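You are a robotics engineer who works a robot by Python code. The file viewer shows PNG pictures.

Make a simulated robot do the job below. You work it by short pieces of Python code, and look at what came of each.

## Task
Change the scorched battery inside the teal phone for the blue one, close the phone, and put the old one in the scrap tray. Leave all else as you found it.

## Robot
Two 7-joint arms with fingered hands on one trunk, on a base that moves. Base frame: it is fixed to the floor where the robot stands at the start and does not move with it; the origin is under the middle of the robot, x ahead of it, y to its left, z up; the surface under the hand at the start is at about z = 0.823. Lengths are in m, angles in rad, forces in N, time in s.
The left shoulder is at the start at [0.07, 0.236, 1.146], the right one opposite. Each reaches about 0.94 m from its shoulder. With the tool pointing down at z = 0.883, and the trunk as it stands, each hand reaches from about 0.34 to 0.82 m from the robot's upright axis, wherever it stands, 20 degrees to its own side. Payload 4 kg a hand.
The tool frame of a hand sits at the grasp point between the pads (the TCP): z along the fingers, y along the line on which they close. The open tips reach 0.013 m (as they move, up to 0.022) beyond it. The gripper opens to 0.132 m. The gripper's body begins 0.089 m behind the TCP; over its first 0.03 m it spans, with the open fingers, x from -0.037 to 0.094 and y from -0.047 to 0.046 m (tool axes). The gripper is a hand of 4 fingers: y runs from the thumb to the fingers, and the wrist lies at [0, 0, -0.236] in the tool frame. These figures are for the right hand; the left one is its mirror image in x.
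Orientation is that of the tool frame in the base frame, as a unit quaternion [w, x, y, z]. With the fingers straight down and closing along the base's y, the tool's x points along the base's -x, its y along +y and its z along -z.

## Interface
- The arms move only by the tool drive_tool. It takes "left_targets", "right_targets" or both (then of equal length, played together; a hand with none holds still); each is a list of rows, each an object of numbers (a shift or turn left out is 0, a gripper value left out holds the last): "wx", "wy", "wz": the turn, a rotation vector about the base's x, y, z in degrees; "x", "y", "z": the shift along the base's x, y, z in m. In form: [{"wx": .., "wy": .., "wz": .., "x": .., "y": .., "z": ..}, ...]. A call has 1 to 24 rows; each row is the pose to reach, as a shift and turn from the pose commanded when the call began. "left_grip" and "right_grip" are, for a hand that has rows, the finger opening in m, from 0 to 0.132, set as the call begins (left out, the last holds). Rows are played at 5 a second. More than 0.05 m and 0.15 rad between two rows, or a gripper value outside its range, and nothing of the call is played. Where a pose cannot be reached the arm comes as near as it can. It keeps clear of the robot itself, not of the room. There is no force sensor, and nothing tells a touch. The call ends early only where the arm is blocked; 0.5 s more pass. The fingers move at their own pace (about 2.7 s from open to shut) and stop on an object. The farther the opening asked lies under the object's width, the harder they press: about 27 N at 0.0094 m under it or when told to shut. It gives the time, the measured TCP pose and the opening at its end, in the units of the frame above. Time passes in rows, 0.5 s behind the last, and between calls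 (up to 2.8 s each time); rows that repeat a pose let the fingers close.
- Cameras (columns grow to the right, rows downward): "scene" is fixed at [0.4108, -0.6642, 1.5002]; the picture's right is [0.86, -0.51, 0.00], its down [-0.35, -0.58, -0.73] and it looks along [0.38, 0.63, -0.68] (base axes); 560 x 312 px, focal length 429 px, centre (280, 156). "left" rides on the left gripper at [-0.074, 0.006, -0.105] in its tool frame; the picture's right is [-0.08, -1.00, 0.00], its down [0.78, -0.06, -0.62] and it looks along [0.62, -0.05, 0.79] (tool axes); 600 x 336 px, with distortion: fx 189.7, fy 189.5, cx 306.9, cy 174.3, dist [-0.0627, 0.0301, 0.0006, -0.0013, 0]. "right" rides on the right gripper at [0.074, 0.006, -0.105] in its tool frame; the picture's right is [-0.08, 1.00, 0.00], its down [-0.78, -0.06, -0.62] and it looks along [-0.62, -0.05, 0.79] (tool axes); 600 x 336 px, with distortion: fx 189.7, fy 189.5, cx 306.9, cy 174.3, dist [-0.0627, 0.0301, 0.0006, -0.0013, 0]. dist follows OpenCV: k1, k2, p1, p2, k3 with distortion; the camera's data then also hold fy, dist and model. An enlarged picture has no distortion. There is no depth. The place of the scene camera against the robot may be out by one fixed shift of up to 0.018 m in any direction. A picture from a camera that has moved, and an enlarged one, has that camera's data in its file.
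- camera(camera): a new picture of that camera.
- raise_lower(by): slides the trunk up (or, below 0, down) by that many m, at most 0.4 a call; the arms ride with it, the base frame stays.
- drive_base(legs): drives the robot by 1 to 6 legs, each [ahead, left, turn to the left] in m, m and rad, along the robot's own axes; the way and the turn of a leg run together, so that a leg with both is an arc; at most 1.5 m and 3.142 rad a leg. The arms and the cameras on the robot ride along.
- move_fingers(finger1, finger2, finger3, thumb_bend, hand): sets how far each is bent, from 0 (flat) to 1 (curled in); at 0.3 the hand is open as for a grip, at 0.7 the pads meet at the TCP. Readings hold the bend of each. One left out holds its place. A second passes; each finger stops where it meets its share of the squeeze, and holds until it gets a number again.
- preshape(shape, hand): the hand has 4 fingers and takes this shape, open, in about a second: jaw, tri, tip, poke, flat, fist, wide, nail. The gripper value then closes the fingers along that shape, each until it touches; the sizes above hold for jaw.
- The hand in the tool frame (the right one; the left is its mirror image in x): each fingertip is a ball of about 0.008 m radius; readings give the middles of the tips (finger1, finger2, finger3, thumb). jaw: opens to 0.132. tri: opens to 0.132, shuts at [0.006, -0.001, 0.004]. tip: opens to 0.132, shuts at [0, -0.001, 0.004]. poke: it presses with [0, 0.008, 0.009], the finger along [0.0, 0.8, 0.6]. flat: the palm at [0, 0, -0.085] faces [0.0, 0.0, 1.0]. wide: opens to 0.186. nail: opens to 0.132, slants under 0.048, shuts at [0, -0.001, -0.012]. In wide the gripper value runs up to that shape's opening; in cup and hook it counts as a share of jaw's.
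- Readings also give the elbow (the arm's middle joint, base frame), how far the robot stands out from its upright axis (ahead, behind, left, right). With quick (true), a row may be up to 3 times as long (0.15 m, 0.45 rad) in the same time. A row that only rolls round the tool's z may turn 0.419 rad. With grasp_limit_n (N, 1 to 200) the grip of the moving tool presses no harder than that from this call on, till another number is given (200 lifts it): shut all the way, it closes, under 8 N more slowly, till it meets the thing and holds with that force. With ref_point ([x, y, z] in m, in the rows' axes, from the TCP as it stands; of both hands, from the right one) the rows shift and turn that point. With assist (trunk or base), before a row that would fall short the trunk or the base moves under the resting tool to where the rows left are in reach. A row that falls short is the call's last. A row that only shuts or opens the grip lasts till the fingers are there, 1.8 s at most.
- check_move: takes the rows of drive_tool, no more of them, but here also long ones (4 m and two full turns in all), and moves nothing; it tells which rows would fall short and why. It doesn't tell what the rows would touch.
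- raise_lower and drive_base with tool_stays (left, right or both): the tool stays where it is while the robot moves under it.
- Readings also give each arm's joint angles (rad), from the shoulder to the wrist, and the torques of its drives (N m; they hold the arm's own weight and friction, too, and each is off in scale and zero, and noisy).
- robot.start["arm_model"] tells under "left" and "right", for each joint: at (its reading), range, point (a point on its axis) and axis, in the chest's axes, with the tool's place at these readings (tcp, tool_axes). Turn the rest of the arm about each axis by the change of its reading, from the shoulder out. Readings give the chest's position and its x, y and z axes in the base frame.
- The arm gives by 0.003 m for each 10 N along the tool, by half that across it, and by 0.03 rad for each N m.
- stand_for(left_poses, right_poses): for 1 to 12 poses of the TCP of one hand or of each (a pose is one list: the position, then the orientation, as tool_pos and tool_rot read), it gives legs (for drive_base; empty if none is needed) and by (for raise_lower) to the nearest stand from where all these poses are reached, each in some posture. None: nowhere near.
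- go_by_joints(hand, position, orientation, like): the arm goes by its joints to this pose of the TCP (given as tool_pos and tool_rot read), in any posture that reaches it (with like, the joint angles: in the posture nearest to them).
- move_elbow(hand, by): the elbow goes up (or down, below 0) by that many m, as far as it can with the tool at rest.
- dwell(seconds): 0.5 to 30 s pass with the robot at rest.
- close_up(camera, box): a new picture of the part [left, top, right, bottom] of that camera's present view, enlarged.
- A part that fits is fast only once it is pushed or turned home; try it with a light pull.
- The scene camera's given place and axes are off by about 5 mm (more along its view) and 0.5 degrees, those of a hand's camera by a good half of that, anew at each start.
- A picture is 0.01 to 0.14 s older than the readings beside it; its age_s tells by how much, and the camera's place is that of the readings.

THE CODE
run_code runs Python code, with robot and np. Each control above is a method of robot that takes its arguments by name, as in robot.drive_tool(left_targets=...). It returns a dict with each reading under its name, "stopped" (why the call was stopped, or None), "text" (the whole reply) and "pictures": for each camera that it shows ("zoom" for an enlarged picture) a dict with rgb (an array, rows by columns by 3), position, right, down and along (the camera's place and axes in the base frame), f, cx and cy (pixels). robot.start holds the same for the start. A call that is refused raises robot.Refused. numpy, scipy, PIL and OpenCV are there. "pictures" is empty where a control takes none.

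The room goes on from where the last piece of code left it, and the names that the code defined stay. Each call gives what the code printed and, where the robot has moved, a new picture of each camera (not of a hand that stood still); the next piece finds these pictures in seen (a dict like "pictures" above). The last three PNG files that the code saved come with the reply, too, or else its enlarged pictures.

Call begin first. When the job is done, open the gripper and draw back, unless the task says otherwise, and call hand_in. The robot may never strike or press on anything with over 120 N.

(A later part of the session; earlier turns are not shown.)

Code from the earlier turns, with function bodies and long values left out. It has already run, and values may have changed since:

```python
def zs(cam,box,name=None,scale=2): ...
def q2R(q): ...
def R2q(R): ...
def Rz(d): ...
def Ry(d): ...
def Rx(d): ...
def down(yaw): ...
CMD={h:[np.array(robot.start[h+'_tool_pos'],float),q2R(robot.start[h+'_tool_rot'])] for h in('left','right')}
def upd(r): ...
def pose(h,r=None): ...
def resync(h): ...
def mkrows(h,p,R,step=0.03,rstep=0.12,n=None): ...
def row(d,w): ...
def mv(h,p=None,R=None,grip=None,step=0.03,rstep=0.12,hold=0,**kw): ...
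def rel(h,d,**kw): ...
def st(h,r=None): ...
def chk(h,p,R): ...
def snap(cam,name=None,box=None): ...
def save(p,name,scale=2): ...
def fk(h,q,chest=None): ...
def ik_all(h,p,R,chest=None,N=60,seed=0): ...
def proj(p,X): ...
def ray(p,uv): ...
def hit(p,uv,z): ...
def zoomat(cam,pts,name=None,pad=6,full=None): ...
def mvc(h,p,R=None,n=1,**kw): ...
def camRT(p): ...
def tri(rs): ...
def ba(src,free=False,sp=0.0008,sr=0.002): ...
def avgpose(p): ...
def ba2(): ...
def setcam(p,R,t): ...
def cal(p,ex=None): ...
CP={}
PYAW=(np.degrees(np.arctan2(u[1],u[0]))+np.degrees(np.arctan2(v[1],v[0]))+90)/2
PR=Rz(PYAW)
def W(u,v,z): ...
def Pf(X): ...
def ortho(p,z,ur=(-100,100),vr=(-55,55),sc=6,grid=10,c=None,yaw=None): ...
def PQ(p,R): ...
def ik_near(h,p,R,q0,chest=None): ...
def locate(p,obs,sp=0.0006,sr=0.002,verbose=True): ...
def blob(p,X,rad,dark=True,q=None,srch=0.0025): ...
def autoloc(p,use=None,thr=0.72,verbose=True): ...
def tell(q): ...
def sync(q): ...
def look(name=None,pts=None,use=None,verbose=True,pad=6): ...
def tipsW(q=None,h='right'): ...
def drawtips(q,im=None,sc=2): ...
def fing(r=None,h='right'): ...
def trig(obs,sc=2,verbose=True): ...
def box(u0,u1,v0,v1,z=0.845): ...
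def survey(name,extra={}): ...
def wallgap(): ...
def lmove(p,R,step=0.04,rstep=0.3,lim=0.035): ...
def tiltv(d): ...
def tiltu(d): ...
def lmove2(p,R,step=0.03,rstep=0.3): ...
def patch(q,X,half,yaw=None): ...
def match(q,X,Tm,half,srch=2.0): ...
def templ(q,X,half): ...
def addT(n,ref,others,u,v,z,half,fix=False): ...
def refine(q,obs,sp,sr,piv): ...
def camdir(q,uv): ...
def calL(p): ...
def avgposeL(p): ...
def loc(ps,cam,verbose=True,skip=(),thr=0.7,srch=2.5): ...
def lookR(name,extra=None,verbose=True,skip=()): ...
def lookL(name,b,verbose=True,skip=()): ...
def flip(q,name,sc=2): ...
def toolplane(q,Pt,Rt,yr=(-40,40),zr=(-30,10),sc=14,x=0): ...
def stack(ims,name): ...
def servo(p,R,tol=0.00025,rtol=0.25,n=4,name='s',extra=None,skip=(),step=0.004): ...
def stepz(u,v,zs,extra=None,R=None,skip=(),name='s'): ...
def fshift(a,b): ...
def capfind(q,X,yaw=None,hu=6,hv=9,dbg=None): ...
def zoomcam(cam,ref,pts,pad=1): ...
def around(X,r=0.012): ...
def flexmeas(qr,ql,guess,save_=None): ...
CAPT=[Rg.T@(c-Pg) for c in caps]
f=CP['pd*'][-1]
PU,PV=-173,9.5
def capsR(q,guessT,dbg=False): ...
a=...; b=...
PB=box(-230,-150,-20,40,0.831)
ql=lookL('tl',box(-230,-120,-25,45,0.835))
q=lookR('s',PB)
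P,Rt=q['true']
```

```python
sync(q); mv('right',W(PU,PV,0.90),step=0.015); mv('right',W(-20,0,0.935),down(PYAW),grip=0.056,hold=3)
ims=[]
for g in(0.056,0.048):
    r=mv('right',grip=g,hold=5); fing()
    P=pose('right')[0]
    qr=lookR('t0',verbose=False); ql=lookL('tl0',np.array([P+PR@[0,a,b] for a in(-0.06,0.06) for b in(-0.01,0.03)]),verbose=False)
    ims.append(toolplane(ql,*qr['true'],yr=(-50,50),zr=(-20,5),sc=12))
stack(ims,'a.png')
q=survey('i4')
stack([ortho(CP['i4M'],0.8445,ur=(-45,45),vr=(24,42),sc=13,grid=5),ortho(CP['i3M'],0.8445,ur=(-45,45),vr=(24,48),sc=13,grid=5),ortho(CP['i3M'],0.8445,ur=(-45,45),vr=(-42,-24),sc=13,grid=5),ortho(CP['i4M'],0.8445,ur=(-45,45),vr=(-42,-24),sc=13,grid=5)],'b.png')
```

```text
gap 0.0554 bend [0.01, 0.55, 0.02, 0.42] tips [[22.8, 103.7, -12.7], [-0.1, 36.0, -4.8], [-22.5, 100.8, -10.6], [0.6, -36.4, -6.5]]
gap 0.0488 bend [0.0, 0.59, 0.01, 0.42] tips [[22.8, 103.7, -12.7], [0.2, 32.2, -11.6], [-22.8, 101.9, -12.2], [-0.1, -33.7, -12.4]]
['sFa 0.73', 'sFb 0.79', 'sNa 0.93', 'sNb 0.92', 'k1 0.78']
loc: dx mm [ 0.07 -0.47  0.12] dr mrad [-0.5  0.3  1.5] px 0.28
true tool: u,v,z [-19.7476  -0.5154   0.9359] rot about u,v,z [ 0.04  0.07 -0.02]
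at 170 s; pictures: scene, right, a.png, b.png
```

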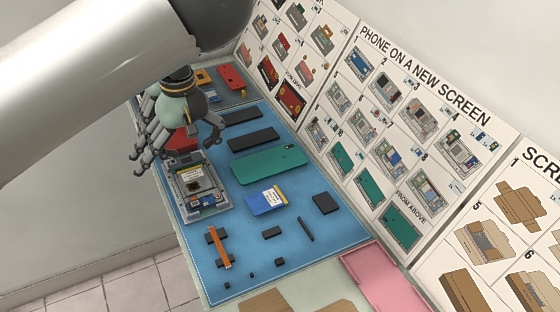

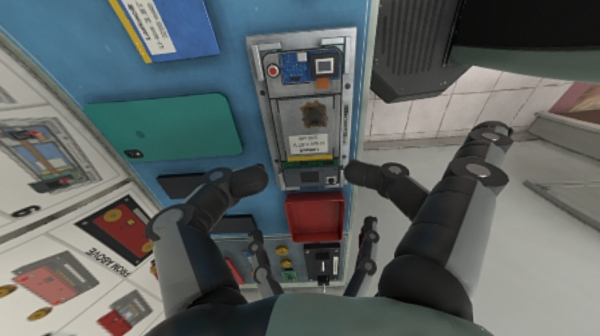

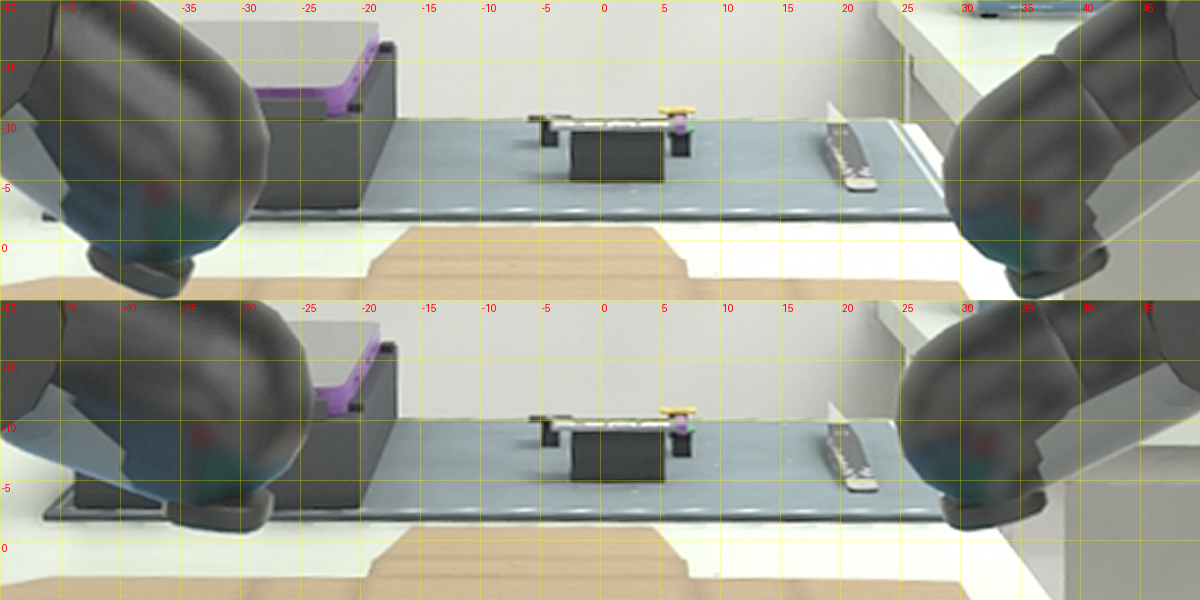

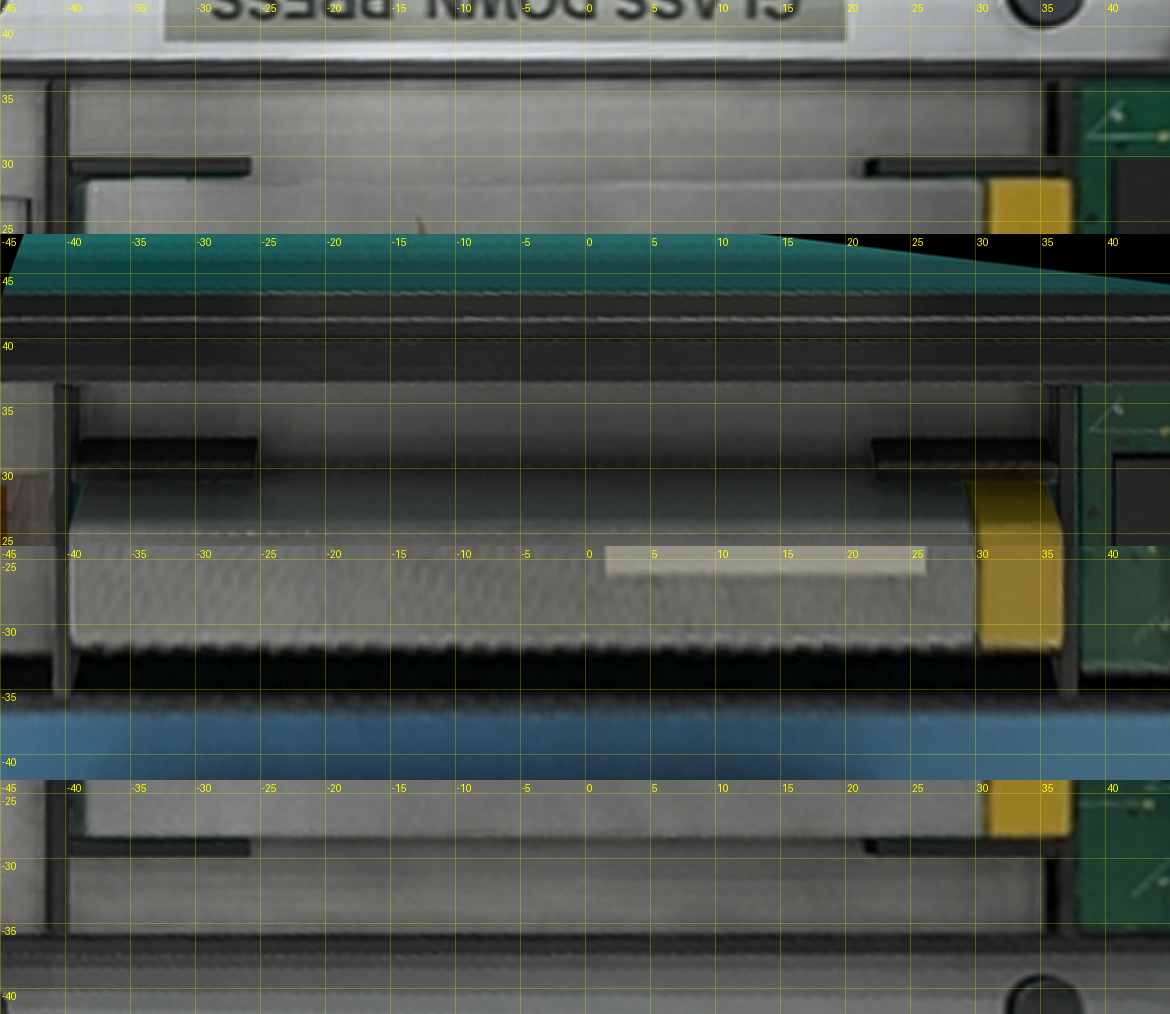

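```python
ims=[]
for g in(0.0525,0.0495):
    r=mv('right',grip=g,hold=5); fing()
    P=pose('right')[0]
    qr=lookR('t0',verbose=False); ql=lookL('tl0',np.array([P+PR@[0,a,b] for a in(-0.05,0.05) for b in(-0.01,0.03)]),verbose=False)
    ims.append(toolplane(ql,*qr['true'],yr=(-43,43),zr=(-15,7),sc=14))
r=mv('right',grip=0.0525,hold=5); fing()
qr=lookR('t0',verbose=False); ql=lookL('tl0',np.array([P+PR@[0,a,b] for a in(-0.05,0.05) for b in(-0.01,0.03)]),verbose=False)
ims.append(toolplane(ql,*qr['true'],yr=(-43,43),zr=(-15,7),sc=14))
stack(ims,'a.png')
```

```text
gap 0.0523 bend [0.0, 0.57, 0.01, 0.42] tips [[22.8, 103.7, -12.7], [0.5, 34.0, -7.8], [-22.8, 101.9, -12.2], [0.4, -34.6, -9.1]]
gap 0.0498 bend [0.01, 0.58, 0.01, 0.42] tips [[23.1, 101.4, -12.2], [-0.2, 33.1, -9.1], [-22.8, 101.9, -12.2], [0.1, -34.2, -10.5]]
gap 0.0518 bend [0.01, 0.57, 0.01, 0.42] tips [[23.1, 101.4, -12.2], [0.2, 34.0, -7.9], [-22.8, 101.9, -12.2], [0.7, -35.6, -9.3]]
at 174 s; pictures: scene, a.png
```

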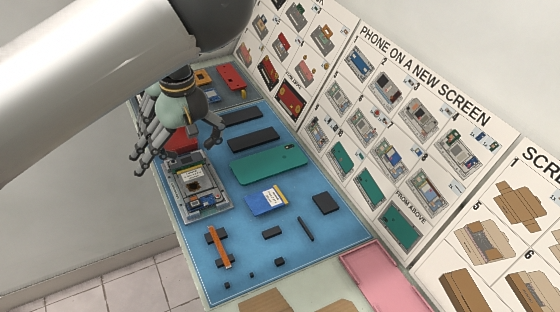

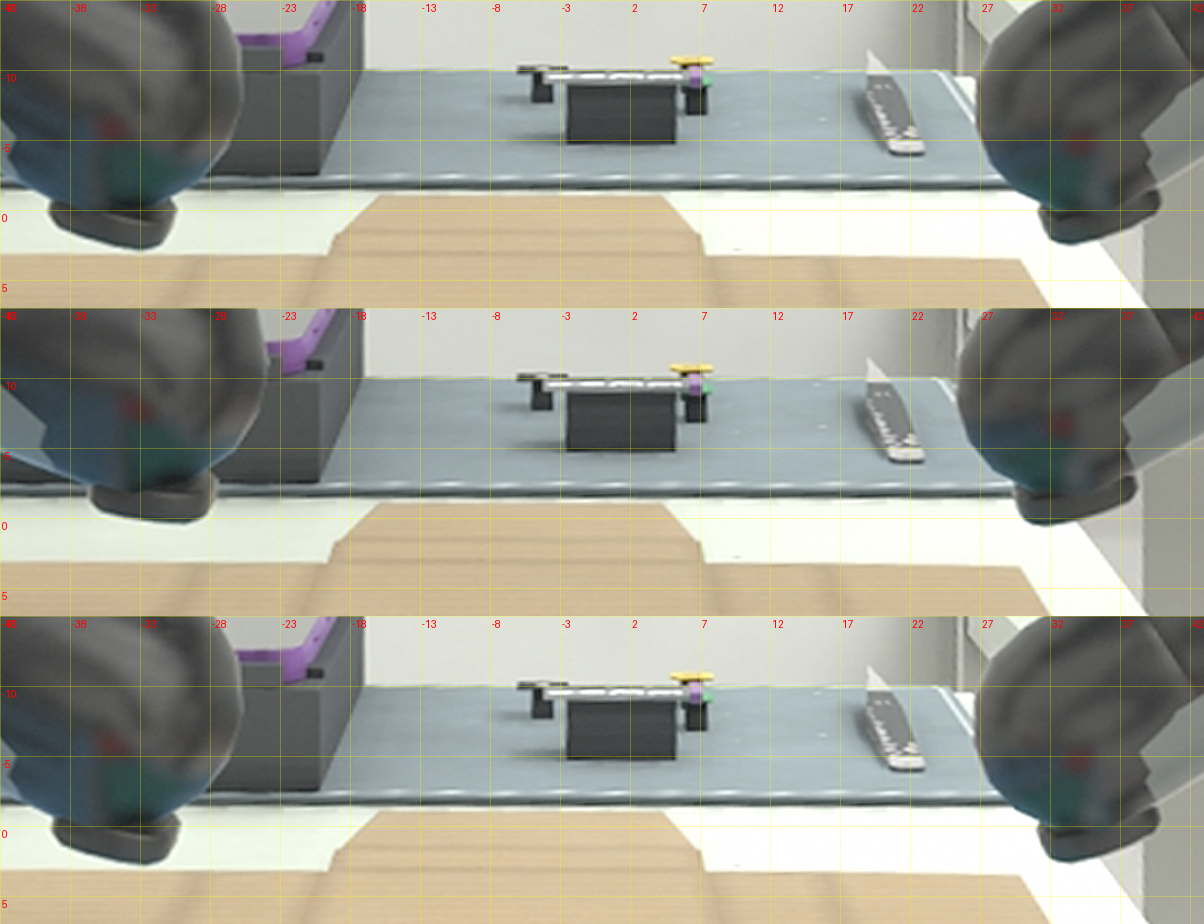

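```python
r=mv('right',grip=0.056,hold=3); r=mv('right',grip=0.0508,hold=5); fing()
BU,BV=-1.5,-0.5
BB=box(-42,40,-42,42,0.846)
sync(qr); mv('right',W(BU,BV,0.87),down(PYAW),step=0.015,hold=1)
q=lookR('s',BB); sync(q); mv('right',W(BU,BV,0.851),down(PYAW),step=0.005,hold=1)
q=servo(W(BU,BV,0.850),down(PYAW),tol=0.0004,n=3,extra=BB)
ql=lookL('tl',box(-15,15,-42,42,0.85)); stack([toolplane(ql,*q['true'],yr=(-43,43),zr=(-15,10),sc=14)],'a.png'); save(q,'b.png')
```

```text
gap 0.0509 bend [0.04, 0.58, 0.02, 0.42] tips [[23.1, 98.2, -9.4], [-0.1, 32.7, -8.6], [-22.8, 101.9, -12.2], [-0.4, -35.1, -10.3]]
right marks 20 dx [-0.2  1.  -0.1  0.6  0.6  1.8] err max 0.14 med 0.03 []
true tool: u,v,z [0.8923 0.1841 0.8685] rot about u,v,z [ 0.06  0.01 -0.05]
  servo err mm [-1.4  -0.32  1.7 ] deg [0.   0.09 0.3 ]
  servo err mm [-0.53 -0.17 -0.38] deg [-0.15 -0.29 -0.06]
  servo err mm [-0.9  -0.82 -0.01] deg [ 0.06  0.22 -0.11]
  servo err mm [0.06 0.7  0.32] deg [ 0.09  0.2  -0.03]
left marks 14 dx [-1.7 -1.5 -0.8 -2.9  0.8 -3.1] err max 0.26 med 0.05 []
at 183 s; pictures: scene, right, a.png, b.png
```

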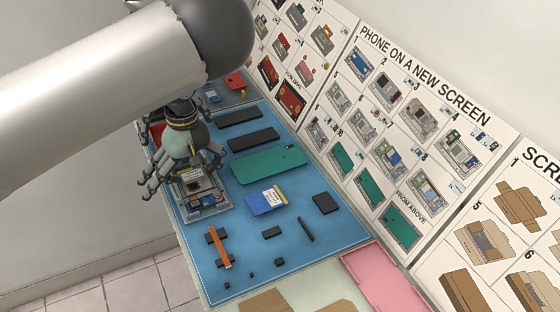

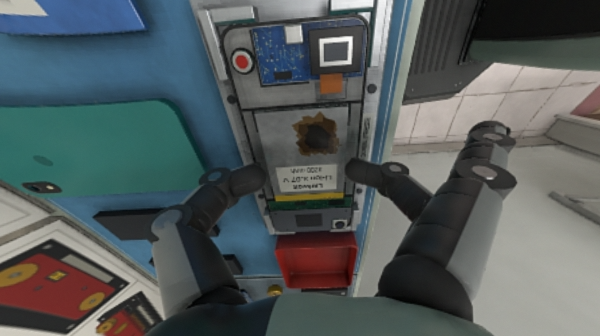

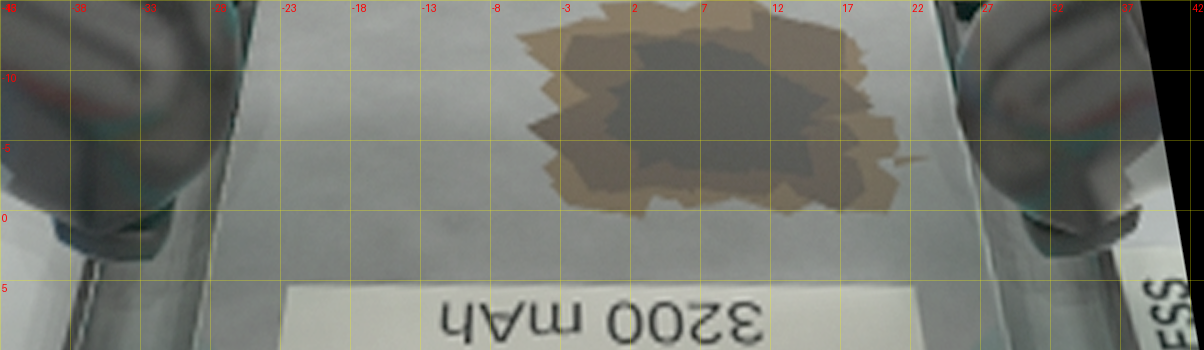

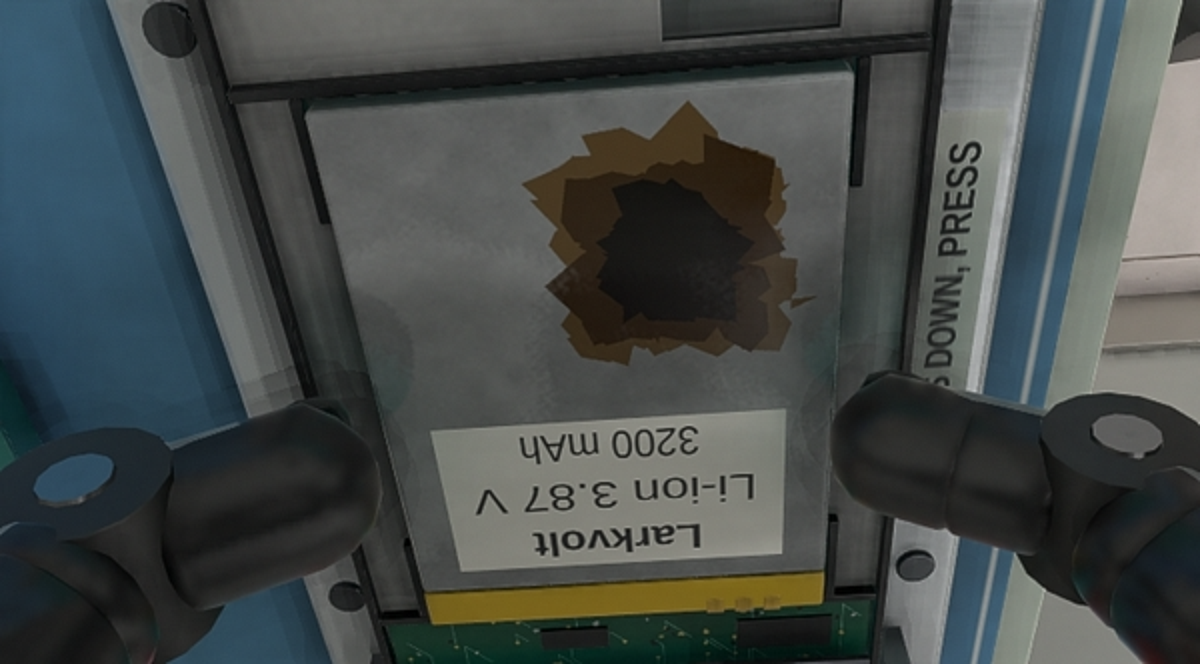

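```python
sync(q); BV=0.1
q=stepz(BU,BV,[0.847,0.845,0.8435,0.8425,0.8418],BB,down(PYAW)); fing()
ql=lookL('tl',box(-15,15,-42,42,0.85)); stack([toolplane(ql,*q['true'],yr=(-43,43),zr=(-15,10),sc=14)],'a.png'); save(q,'b.png')
```

```text
cmd 0.8470 true [-2.2597  0.7032  0.8473] lag mm 0.28 [-0.04 -0.19 -0.04] [12.44, 3.7, 8.06, -0.14, 0.2, -0.19, -0.04] 0.0511
cmd 0.8450 true [-2.5165  0.1009  0.8455] lag mm 0.49 [-0.06 -0.23 -0.07] [12.23, 2.86, 7.8, -0.69, 0.16, -0.35, -0.03] 0.0511
cmd 0.8435 true [-1.9829  0.4628  0.8443] lag mm 0.78 [-0.06 -0.2  -0.03] [12.52, 3.8, 7.76, -0.16, 0.12, -0.19, -0.05] 0.0511
cmd 0.8425 true [-1.8728 -0.1059  0.8433] lag mm 0.81 [-0.12 -0.22 -0.05] [11.82, 2.47, 7.61, -0.54, 0.23, -0.29, 0.09] 0.0513
cmd 0.8418 true [-1.5205 -0.0388  0.843 ] lag mm 1.23 [-0.14 -0.18 -0.06] [11.42, 3.07, 7.55, -0.56, 0.28, -0.06, -0.08] 0.0502
gap 0.0502 bend [0.01, 0.57, 0.01, 0.42] tips [[22.3, 103.5, -11.3], [0.4, 34.3, -8.5], [-22.8, 101.9, -12.2], [0.1, -35.0, -11.3]]
left marks 12 dx [-1.6 -1.4 -0.7 -2.9  0.9 -3.4] err max 0.21 med 0.06 []
at 185 s; pictures: scene, right, a.png, b.png
```

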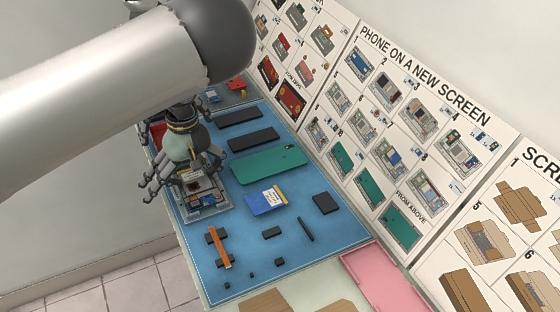

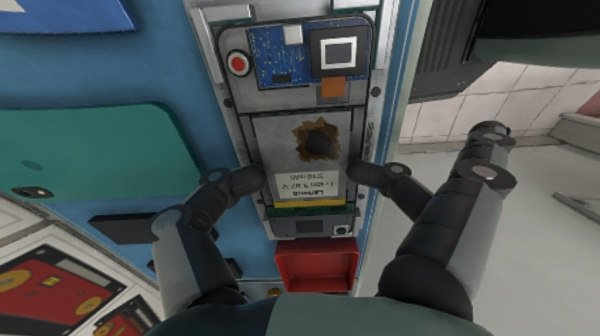

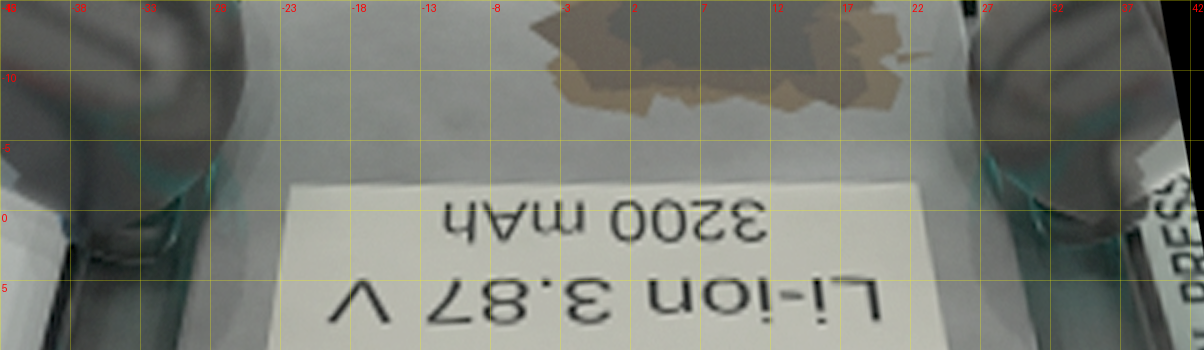

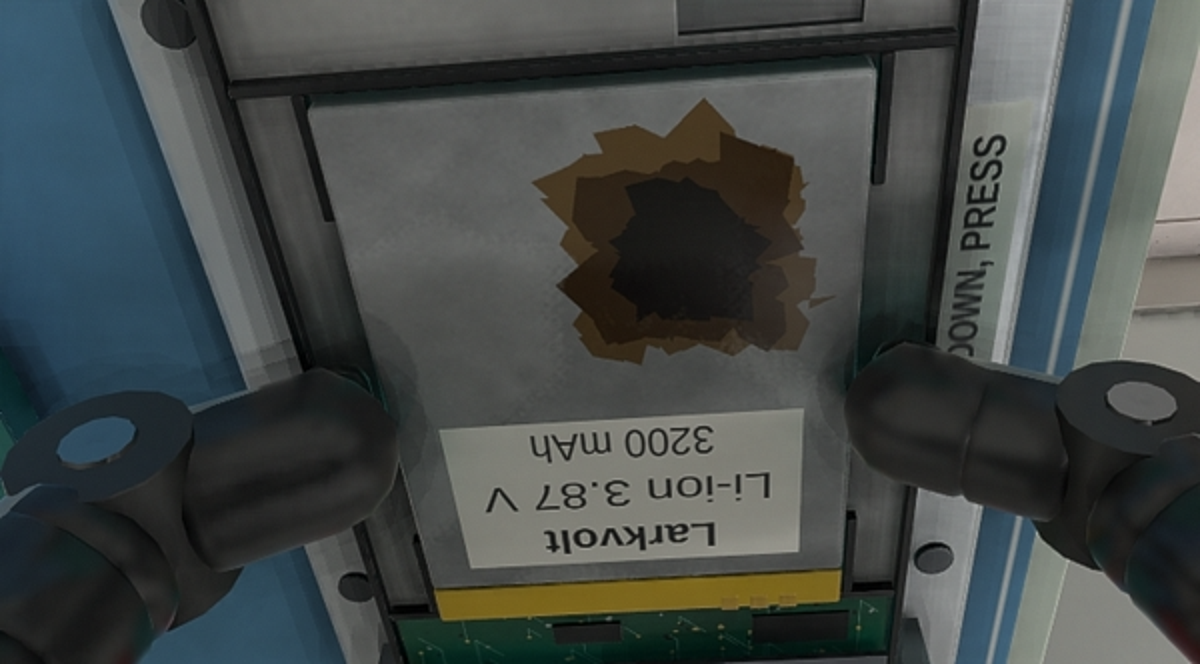

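```python
LABP=[(2,-22),(2,22),(25.5,-22),(25.5,22)]
LT=[templ(CP['i4M'],W(a,b,0.8468),2.0) for a,b in LABP]
def labmeas(qr,ql,guess,T_=None):
    out=[]
    for X,Tm in zip(guess,T_ or LT):
        zr=zoomcam('right',qr,around(X)); zl=zoomcam('left',ql,around(X))
        for it in range(2):
            a,ca=match(zr,X,Tm,2.0,3.5); b,cb=match(zl,X,Tm,2.0,3.5)
            if a is None or b is None: break
            X=tri([(zr['position'],a-zr['position']),(zl['position'],b-zl['position'])])
        out.append(X)
    print('  label',[tuple(np.round(Pf(X)*[1,1,1e3],1).tolist()) for X in out],'c %.2f %.2f'%(ca,cb)); return out
lab=labmeas(q,ql,[W(a,b,0.8468) for a,b in LABP])
r=mv('right',grip=0.04,hold=8,grasp_limit_n=10); fing()
q=lookR('bg',BB); ql=lookL('tl',box(-15,15,-42,42,0.85)); lab=labmeas(q,ql,lab); ims=[toolplane(ql,*q['true'],yr=(-43,43),zr=(-15,10),sc=14)]
BAT_GRASP=q['true']
for zz in(0.843,0.8445,0.846):
    q=stepz(BU,BV,[zz],BB); ql=lookL('tl',box(-15,15,-42,42,0.85),verbose=False); lab=labmeas(q,ql,lab)
ims.append(toolplane(ql,*q['true'],yr=(-43,43),zr=(-15,10),sc=14)); stack(ims,'a.png'); save(q,'b.png'); fing()
```

```text
label [(1.9, -21.8, 846.8), (1.9, 22.0, 846.8), (25.4, -21.9, 846.7), (25.3, 22.0, 846.8)] c 0.99 0.99
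gap 0.0491 bend [0.26, 0.59, 0.26, 0.42] tips [[22.1, 78.1, 2.6], [0.1, 31.5, -10.0], [-22.8, 78.3, 4.5], [-0.3, -33.8, -12.1]]
right marks 17 dx [ 0.4 -0.5  0.4  1.2 -0.8  1.1] err max 0.09 med 0.03 []
true tool: u,v,z [-1.4838 -0.1484  0.8427] rot about u,v,z [ 0.02 -0.18 -0.03]
left marks 14 dx [-1.6 -1.5 -0.8 -2.9  0.7 -3.3] err max 0.22 med 0.05 []
  label [(1.9, -22.1, 846.8), (2.0, 21.7, 846.8), (25.3, -22.2, 846.7), (25.3, 21.7, 846.7)] c 0.99 0.99
cmd 0.8430 true [-1.5422 -0.245   0.8428] lag mm -0.17 [-0.   -0.19 -0.04] [12.74, 3.33, 7.3, -0.66, -0.09, -0.62, 0.01] 0.0491
  label [(1.8, -22.2, 846.8), (1.9, 21.5, 846.8), (25.3, -22.3, 846.8), (25.3, 21.6, 846.8)] c 0.99 0.99
cmd 0.8445 true [-1.1786 -0.2021  0.8446] lag mm 0.09 [-0.09 -0.2  -0.06] [13.0, 3.82, 7.73, -0.38, 0.29, -0.31, -0.05] 0.0491
  label [(2.2, -22.1, 848.5), (2.3, 21.6, 848.5), (25.7, -22.2, 848.5), (25.7, 21.7, 848.4)] c 0.99 0.99
cmd 0.8460 true [-1.4259 -0.1395  0.846 ] lag mm -0.04 [-0.05 -0.2  -0.03] [12.71, 2.52, 8.08, -0.64, 0.06, -0.18, 0.02] 0.0491
  label [(2.0, -22.0, 850.0), (2.1, 21.7, 849.9), (25.4, -22.1, 849.9), (25.4, 21.8, 849.8)] c 0.99 0.99
gap 0.0491 bend [0.26, 0.59, 0.26, 0.42] tips [[22.1, 78.1, 2.6], [0.1, 31.5, -10.0], [-22.8, 78.3, 4.5], [-0.3, -33.8, -12.1]]
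at 190 s; pictures: scene, a.png, b.png
```

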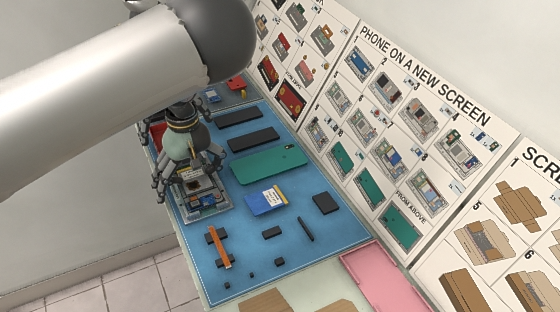

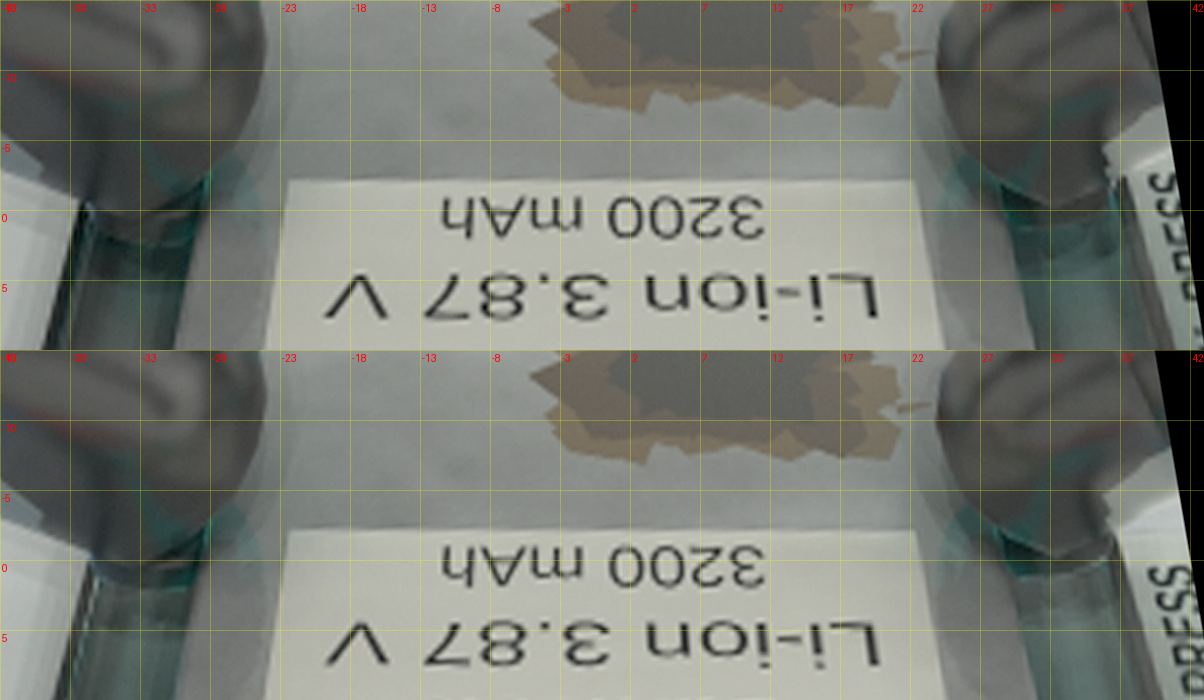

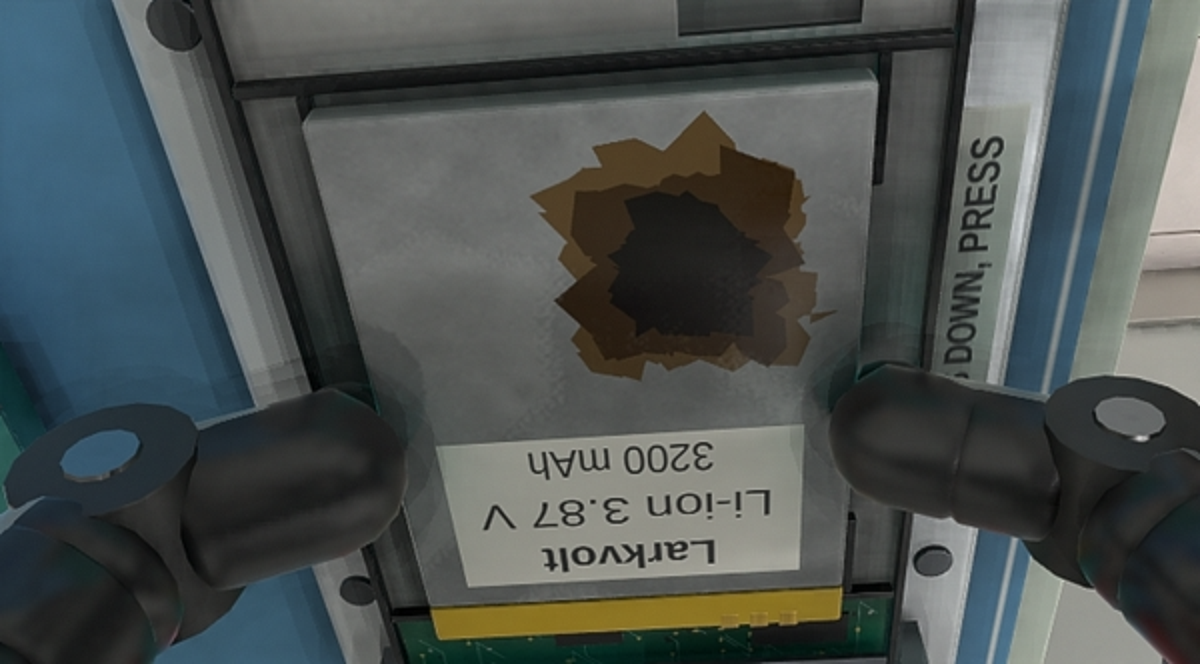

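```python
mv('right',W(BU,BV,0.862),step=0.003,hold=1)
q=lookR('s',BB); ql=lookL('tl',box(-15,15,-42,42,0.865),verbose=False); lab=labmeas(q,ql,[W(a,b,q['true'][0][2]+0.004) for a,b in LABP]); fing()
fl=setcam(snap('left'),*camRT(ql)); CP['Lf']=fl
ortho(CP['v10'],0.843,ur=(80,220),vr=(-60,60),sc=6).save('a.png')
ortho(fl,0.843,ur=(80,220),vr=(-60,60),sc=6).save('b.png')
ortho(CP['v6'],0.843,ur=(80,220),vr=(-60,60),sc=6).save('c.png')
```

```text
right marks 13 dx [-0.1 -0.7 -0.2  1.4 -0.5  0.6] err max 0.06 med 0.03 []
true tool: u,v,z [-1.6055 -0.3662  0.8626] rot about u,v,z [-0.03 -0.26 -0.03]
  label [(1.9, -22.3, 866.4), (1.9, 21.4, 866.3), (25.3, -22.4, 866.4), (25.4, 21.5, 866.3)] c 0.99 0.99
gap 0.0491 bend [0.26, 0.59, 0.26, 0.42] tips [[22.1, 78.1, 2.6], [0.1, 31.5, -10.0], [-22.8, 78.3, 4.5], [-0.3, -33.8, -12.1]]
at 191 s; pictures: scene, right, a.png, b.png, c.png
```

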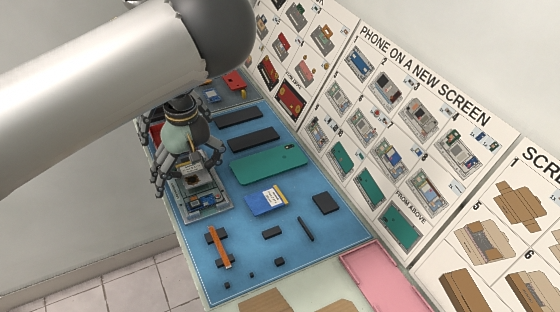

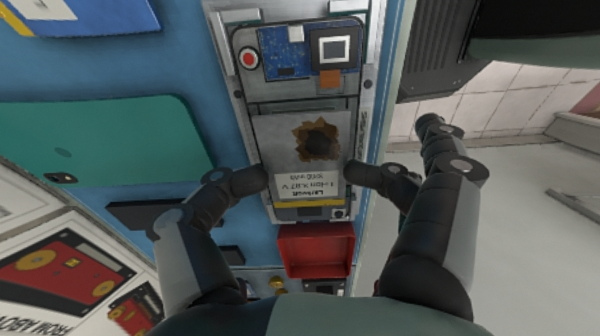

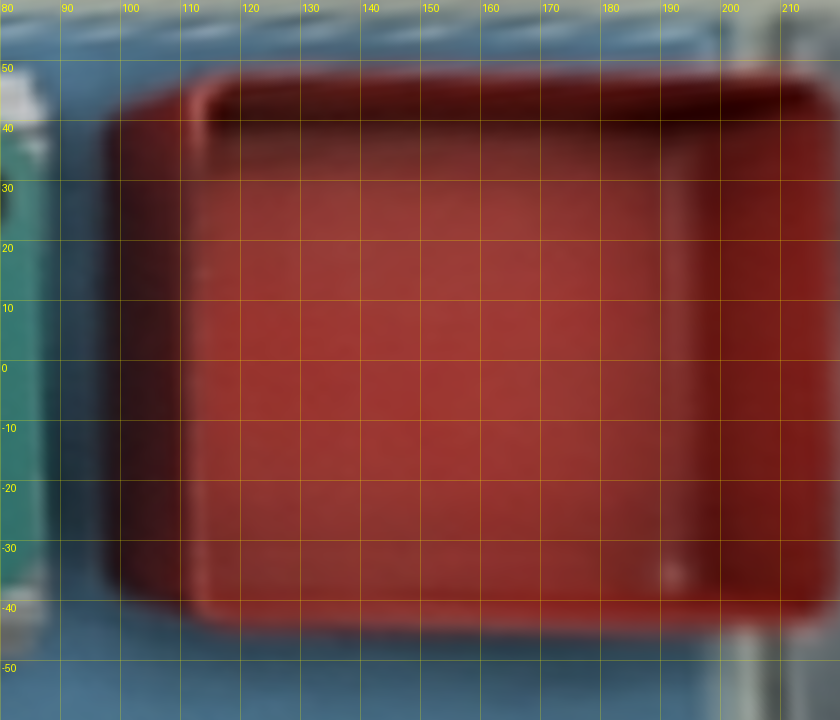

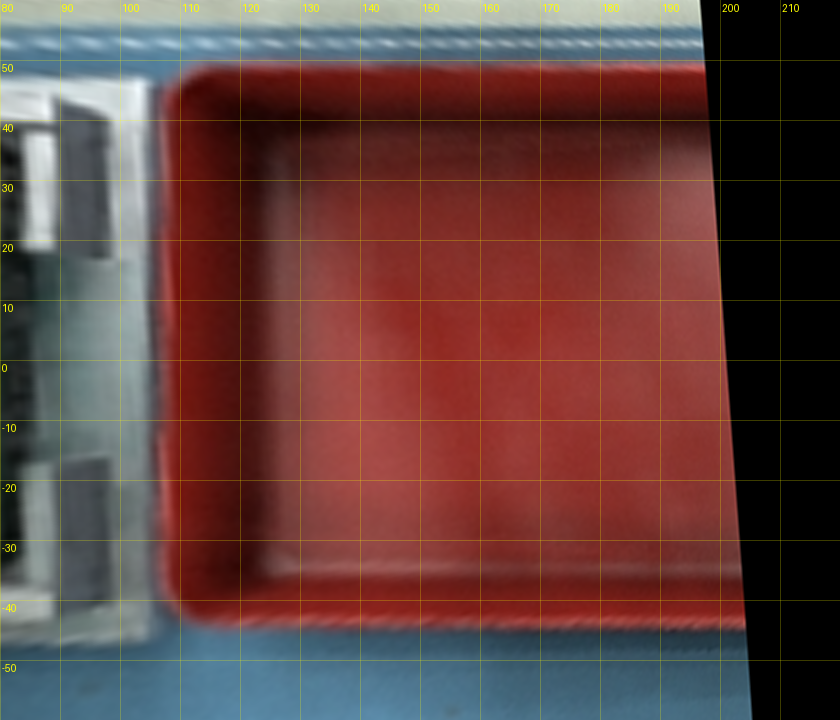

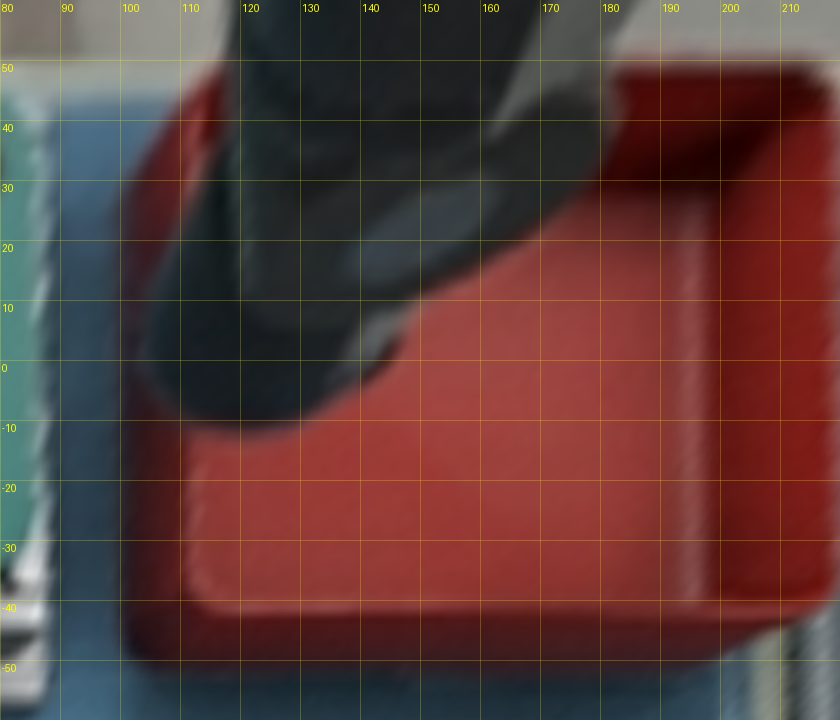

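```python
LOBS=(CMD['left'][0].copy(),CMD['left'][1].copy())
ok=lmove2(W(135,-10,1.02),down(PYAW))
if ok: ok=lmove2(np.array([0.65,0.16,1.13]),down(PYAW))
if ok: ok=lmove2(np.array([0.67,0.225,1.19]),down(PYAW))
fing(); c=chk('right',W(157,2,0.875),down(PYAW))
```

```text
[0.588 0.079 0.921] elbow [0.4569, 0.3229, 1.3943] wall gap 0.047 0.485 [2.229, 0.56, -2.435, 2.114, -0.761, 0.276, -0.234]
[0.59  0.082 0.947] elbow [0.4469, 0.3179, 1.4047] wall gap 0.053 0.481 [2.285, 0.55, -2.407, 2.117, -0.815, 0.333, -0.215]
[0.591 0.085 0.97 ] elbow [0.4384, 0.3159, 1.4217] wall gap 0.056 0.478 [2.334, 0.541, -2.377, 2.115, -0.871, 0.387, -0.208]
[0.59  0.085 0.997] elbow [0.4372, 0.3234, 1.4181] wall gap 0.049 0.486 [2.309, 0.579, -2.239, 2.105, -1.04, 0.417, -0.227]
[0.592 0.087 1.022] elbow [0.4329, 0.3166, 1.4292] wall gap 0.056 0.478 [2.349, 0.555, -2.211, 2.082, -1.094, 0.476, -0.232]
[0.605 0.1   1.043] elbow [0.4212, 0.3231, 1.4349] wall gap 0.050 0.485 [2.391, 0.574, -2.224, 2.039, -1.131, 0.529, -0.307]
[0.615 0.115 1.065] elbow [0.4126, 0.3269, 1.444] wall gap 0.047 0.489 [2.431, 0.586, -2.238, 1.984, -1.171, 0.583, -0.386]
[0.627 0.129 1.087] elbow [0.3999, 0.3196, 1.4591] wall gap 0.056 0.483 [2.496, 0.562, -2.307, 1.923, -1.161, 0.649, -0.454]
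[0.638 0.145 1.11 ] elbow [0.3915, 0.319, 1.4665] wall gap 0.057 0.482 [2.531, 0.553, -2.33, 1.857, -1.203, 0.7, -0.541]
[0.648 0.159 1.131] elbow [0.3909, 0.3128, 1.4684] wall gap 0.063 0.478 [2.557, 0.538, -2.36, 1.778, -1.241, 0.749, -0.632]
[0.655 0.175 1.145] elbow [0.3826, 0.3161, 1.477] wall gap 0.061 0.479 [2.583, 0.534, -2.393, 1.728, -1.272, 0.782, -0.71]
[0.66  0.192 1.161] elbow [0.3792, 0.3127, 1.4841] wall gap 0.064 0.477 [2.606, 0.525, -2.428, 1.674, -1.304, 0.815, -0.791]
[0.664 0.208 1.176] elbow [0.3745, 0.3058, 1.4869] wall gap 0.072 0.474 [2.628, 0.513, -2.468, 1.616, -1.337, 0.852, -0.874]
[0.669 0.223 1.191] elbow [0.3733, 0.2985, 1.491] wall gap 0.079 0.467 [2.642, 0.489, -2.513, 1.546, -1.368, 0.89, -0.969]
gap 0.0495 bend [0.27, 0.59, 0.27, 0.42] tips [[23.5, 76.9, 3.9], [0.1, 31.5, -10.0], [-24.0, 76.7, 3.9], [-0.2, -33.3, -11.2]]
every row is in reach
right fingertips at the last pose, as now bent (base frame): [[0.506, 0.095, 0.871], [0.552, 0.115, 0.885], [0.509, 0.141, 0.871], [0.617, 0.109, 0.888]]
at 206 s; pictures: scene, left
```

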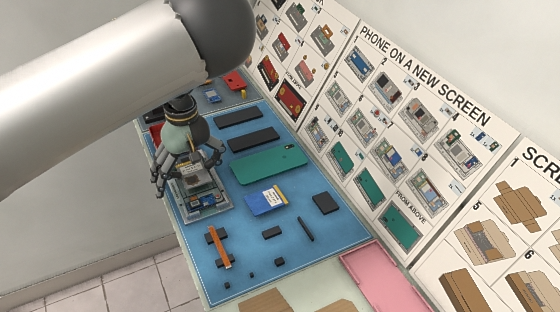

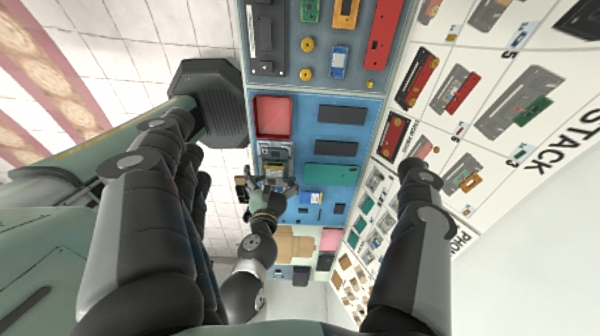

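```python
q=lookR('s',BB); sync(q)
mv('right',W(BU,BV,0.875),down(PYAW),step=0.005)
r=mv('right',W(160,2,0.872),down(PYAW),step=0.012,hold=2); st('right'); fing()
TB=box(105,220,-50,52,0.846)
q=lookR('tr',TB); ortho(q,0.846,ur=(90,230),vr=(-60,60),sc=6).save('a.png')
f=snap('left'); z=zoomat('left',box(90,230,-60,90,0.85),full=f); flip(z,'b.png')
c=chk('right',W(160,2,0.840),down(PYAW))
```

```text
right marks 12 dx [ 0.1 -0.2 -0.3  0.8 -0.2  0.5] err max 0.08 med 0.03 []
true tool: u,v,z [-1.7579 -0.4519  0.8625] rot about u,v,z [-0.01 -0.21 -0.04]
right t 210.7 pos [0.5837 0.1157 0.8712] err mm [-0.7  1.  -0.8] rot err [ 0.15 -0.33  0.36] gap 0.0493 q [1.744, -0.405, -1.944, 1.178, -1.215, 0.302, 0.119] tq [12.8, 4.68, 6.57, -2.6, 0.07, -0.02, 0.0]
gap 0.0493 bend [0.27, 0.59, 0.27, 0.42] tips [[23.5, 76.9, 3.9], [0.1, 31.5, -10.0], [-24.0, 76.7, 3.9], [-0.2, -33.3, -11.2]]
right marks 7 dx [ 0.8 -0.7 -0.1 -0.2 -0.5 -0.1] err max 0.09 med 0.03 []
true tool: u,v,z [160.2785   1.3437   0.8713] rot about u,v,z [-0.38 -0.12  0.35]
every row is in reach
right fingertips at the last pose, as now bent (base frame): [[0.505, 0.099, 0.836], [0.552, 0.118, 0.85], [0.509, 0.145, 0.835], [0.617, 0.113, 0.852]]
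at 211 s; pictures: scene, right, a.png, b.png
```

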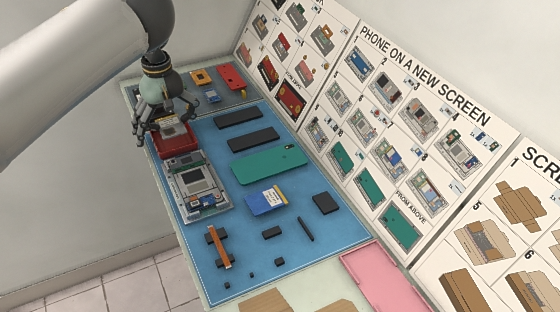

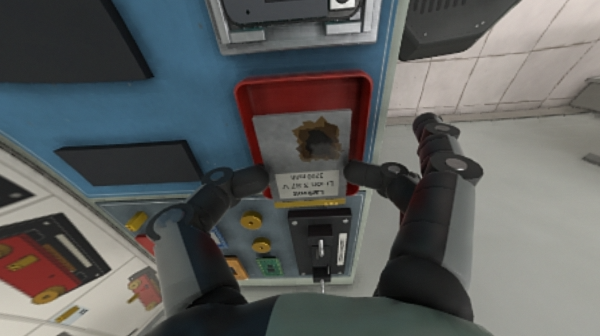

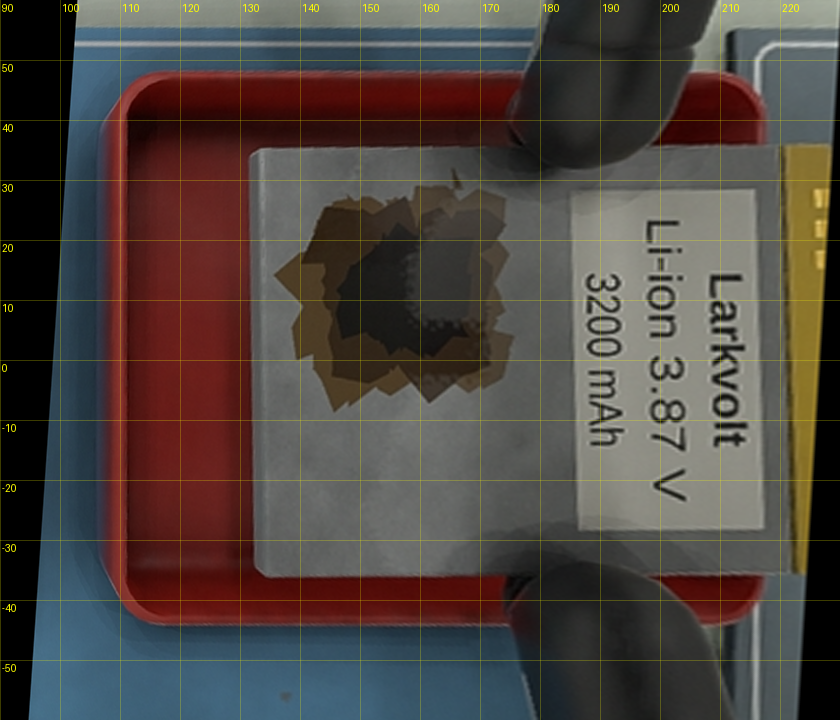

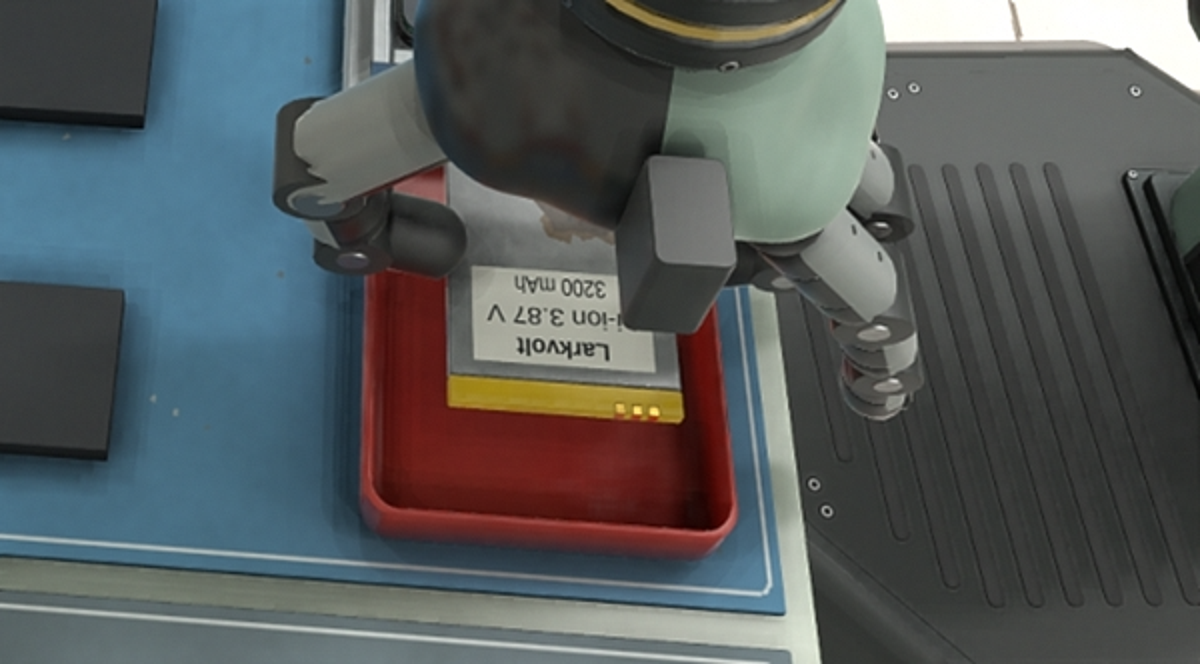

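```python
sync(q)
q=stepz(161,2,[0.852,0.844,0.8405],TB,down(PYAW)); fing()
f=snap('left'); z=zoomat('left',box(90,230,-60,90,0.85),full=f); flip(z,'a.png')
r=rel('right',[0,0,0.0025],grip=0.0525,hold=5); fing(); st('right')
rel('right',[0,0,0.04],step=0.006,hold=1)
q=lookR('tr2',TB); save(q,'b.png')
```

```text
cmd 0.8520 true [160.9993   2.8387   0.8516] lag mm -0.41 [-0.16  0.12 -0.06] [12.03, 2.77, 7.58, 0.12, 0.17, -0.24, -0.06] 0.0493
cmd 0.8440 true [161.5094   2.6402   0.8446] lag mm 0.56 [-0.15  0.07 -0.  ] [12.21, 2.41, 7.23, -0.01, 0.15, -0.25, 0.01] 0.0493
cmd 0.8405 true [161.5277   2.489    0.841 ] lag mm 0.48 [ 0.14  0.31 -0.07] [11.73, 0.34, 6.83, -0.08, -0.14, -0.07, 0.01] 0.0493
gap 0.0493 bend [0.27, 0.59, 0.27, 0.42] tips [[23.5, 76.9, 3.9], [0.1, 31.5, -10.0], [-24.0, 76.7, 3.9], [-0.2, -33.3, -11.2]]
gap 0.0517 bend [0.07, 0.57, 0.07, 0.42] tips [[22.4, 97.2, -8.1], [-0.4, 33.5, -7.8], [-22.8, 97.5, -7.8], [0.3, -34.6, -10.6]]
right t 216.7 pos [0.5833 0.1162 0.8431] err mm [-1.2  0.5  0.1] rot err [-0.31  0.34 -0.12] gap 0.0517 q [1.555, -0.403, -1.82, 1.054, -1.356, 0.108, -0.012] tq [11.58, 0.39, 7.09, -0.67, 0.06, -0.29, -0.08]
right marks 7 dx [-0.2  1.  -0.2  0.1 -0.3 -0.7] err max 0.08 med 0.05 []
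true tool: u,v,z [161.4722   3.141    0.8838] rot about u,v,z [ 0.24  0.3  -0.03]
at 218 s; pictures: scene, right, a.png, b.png
```

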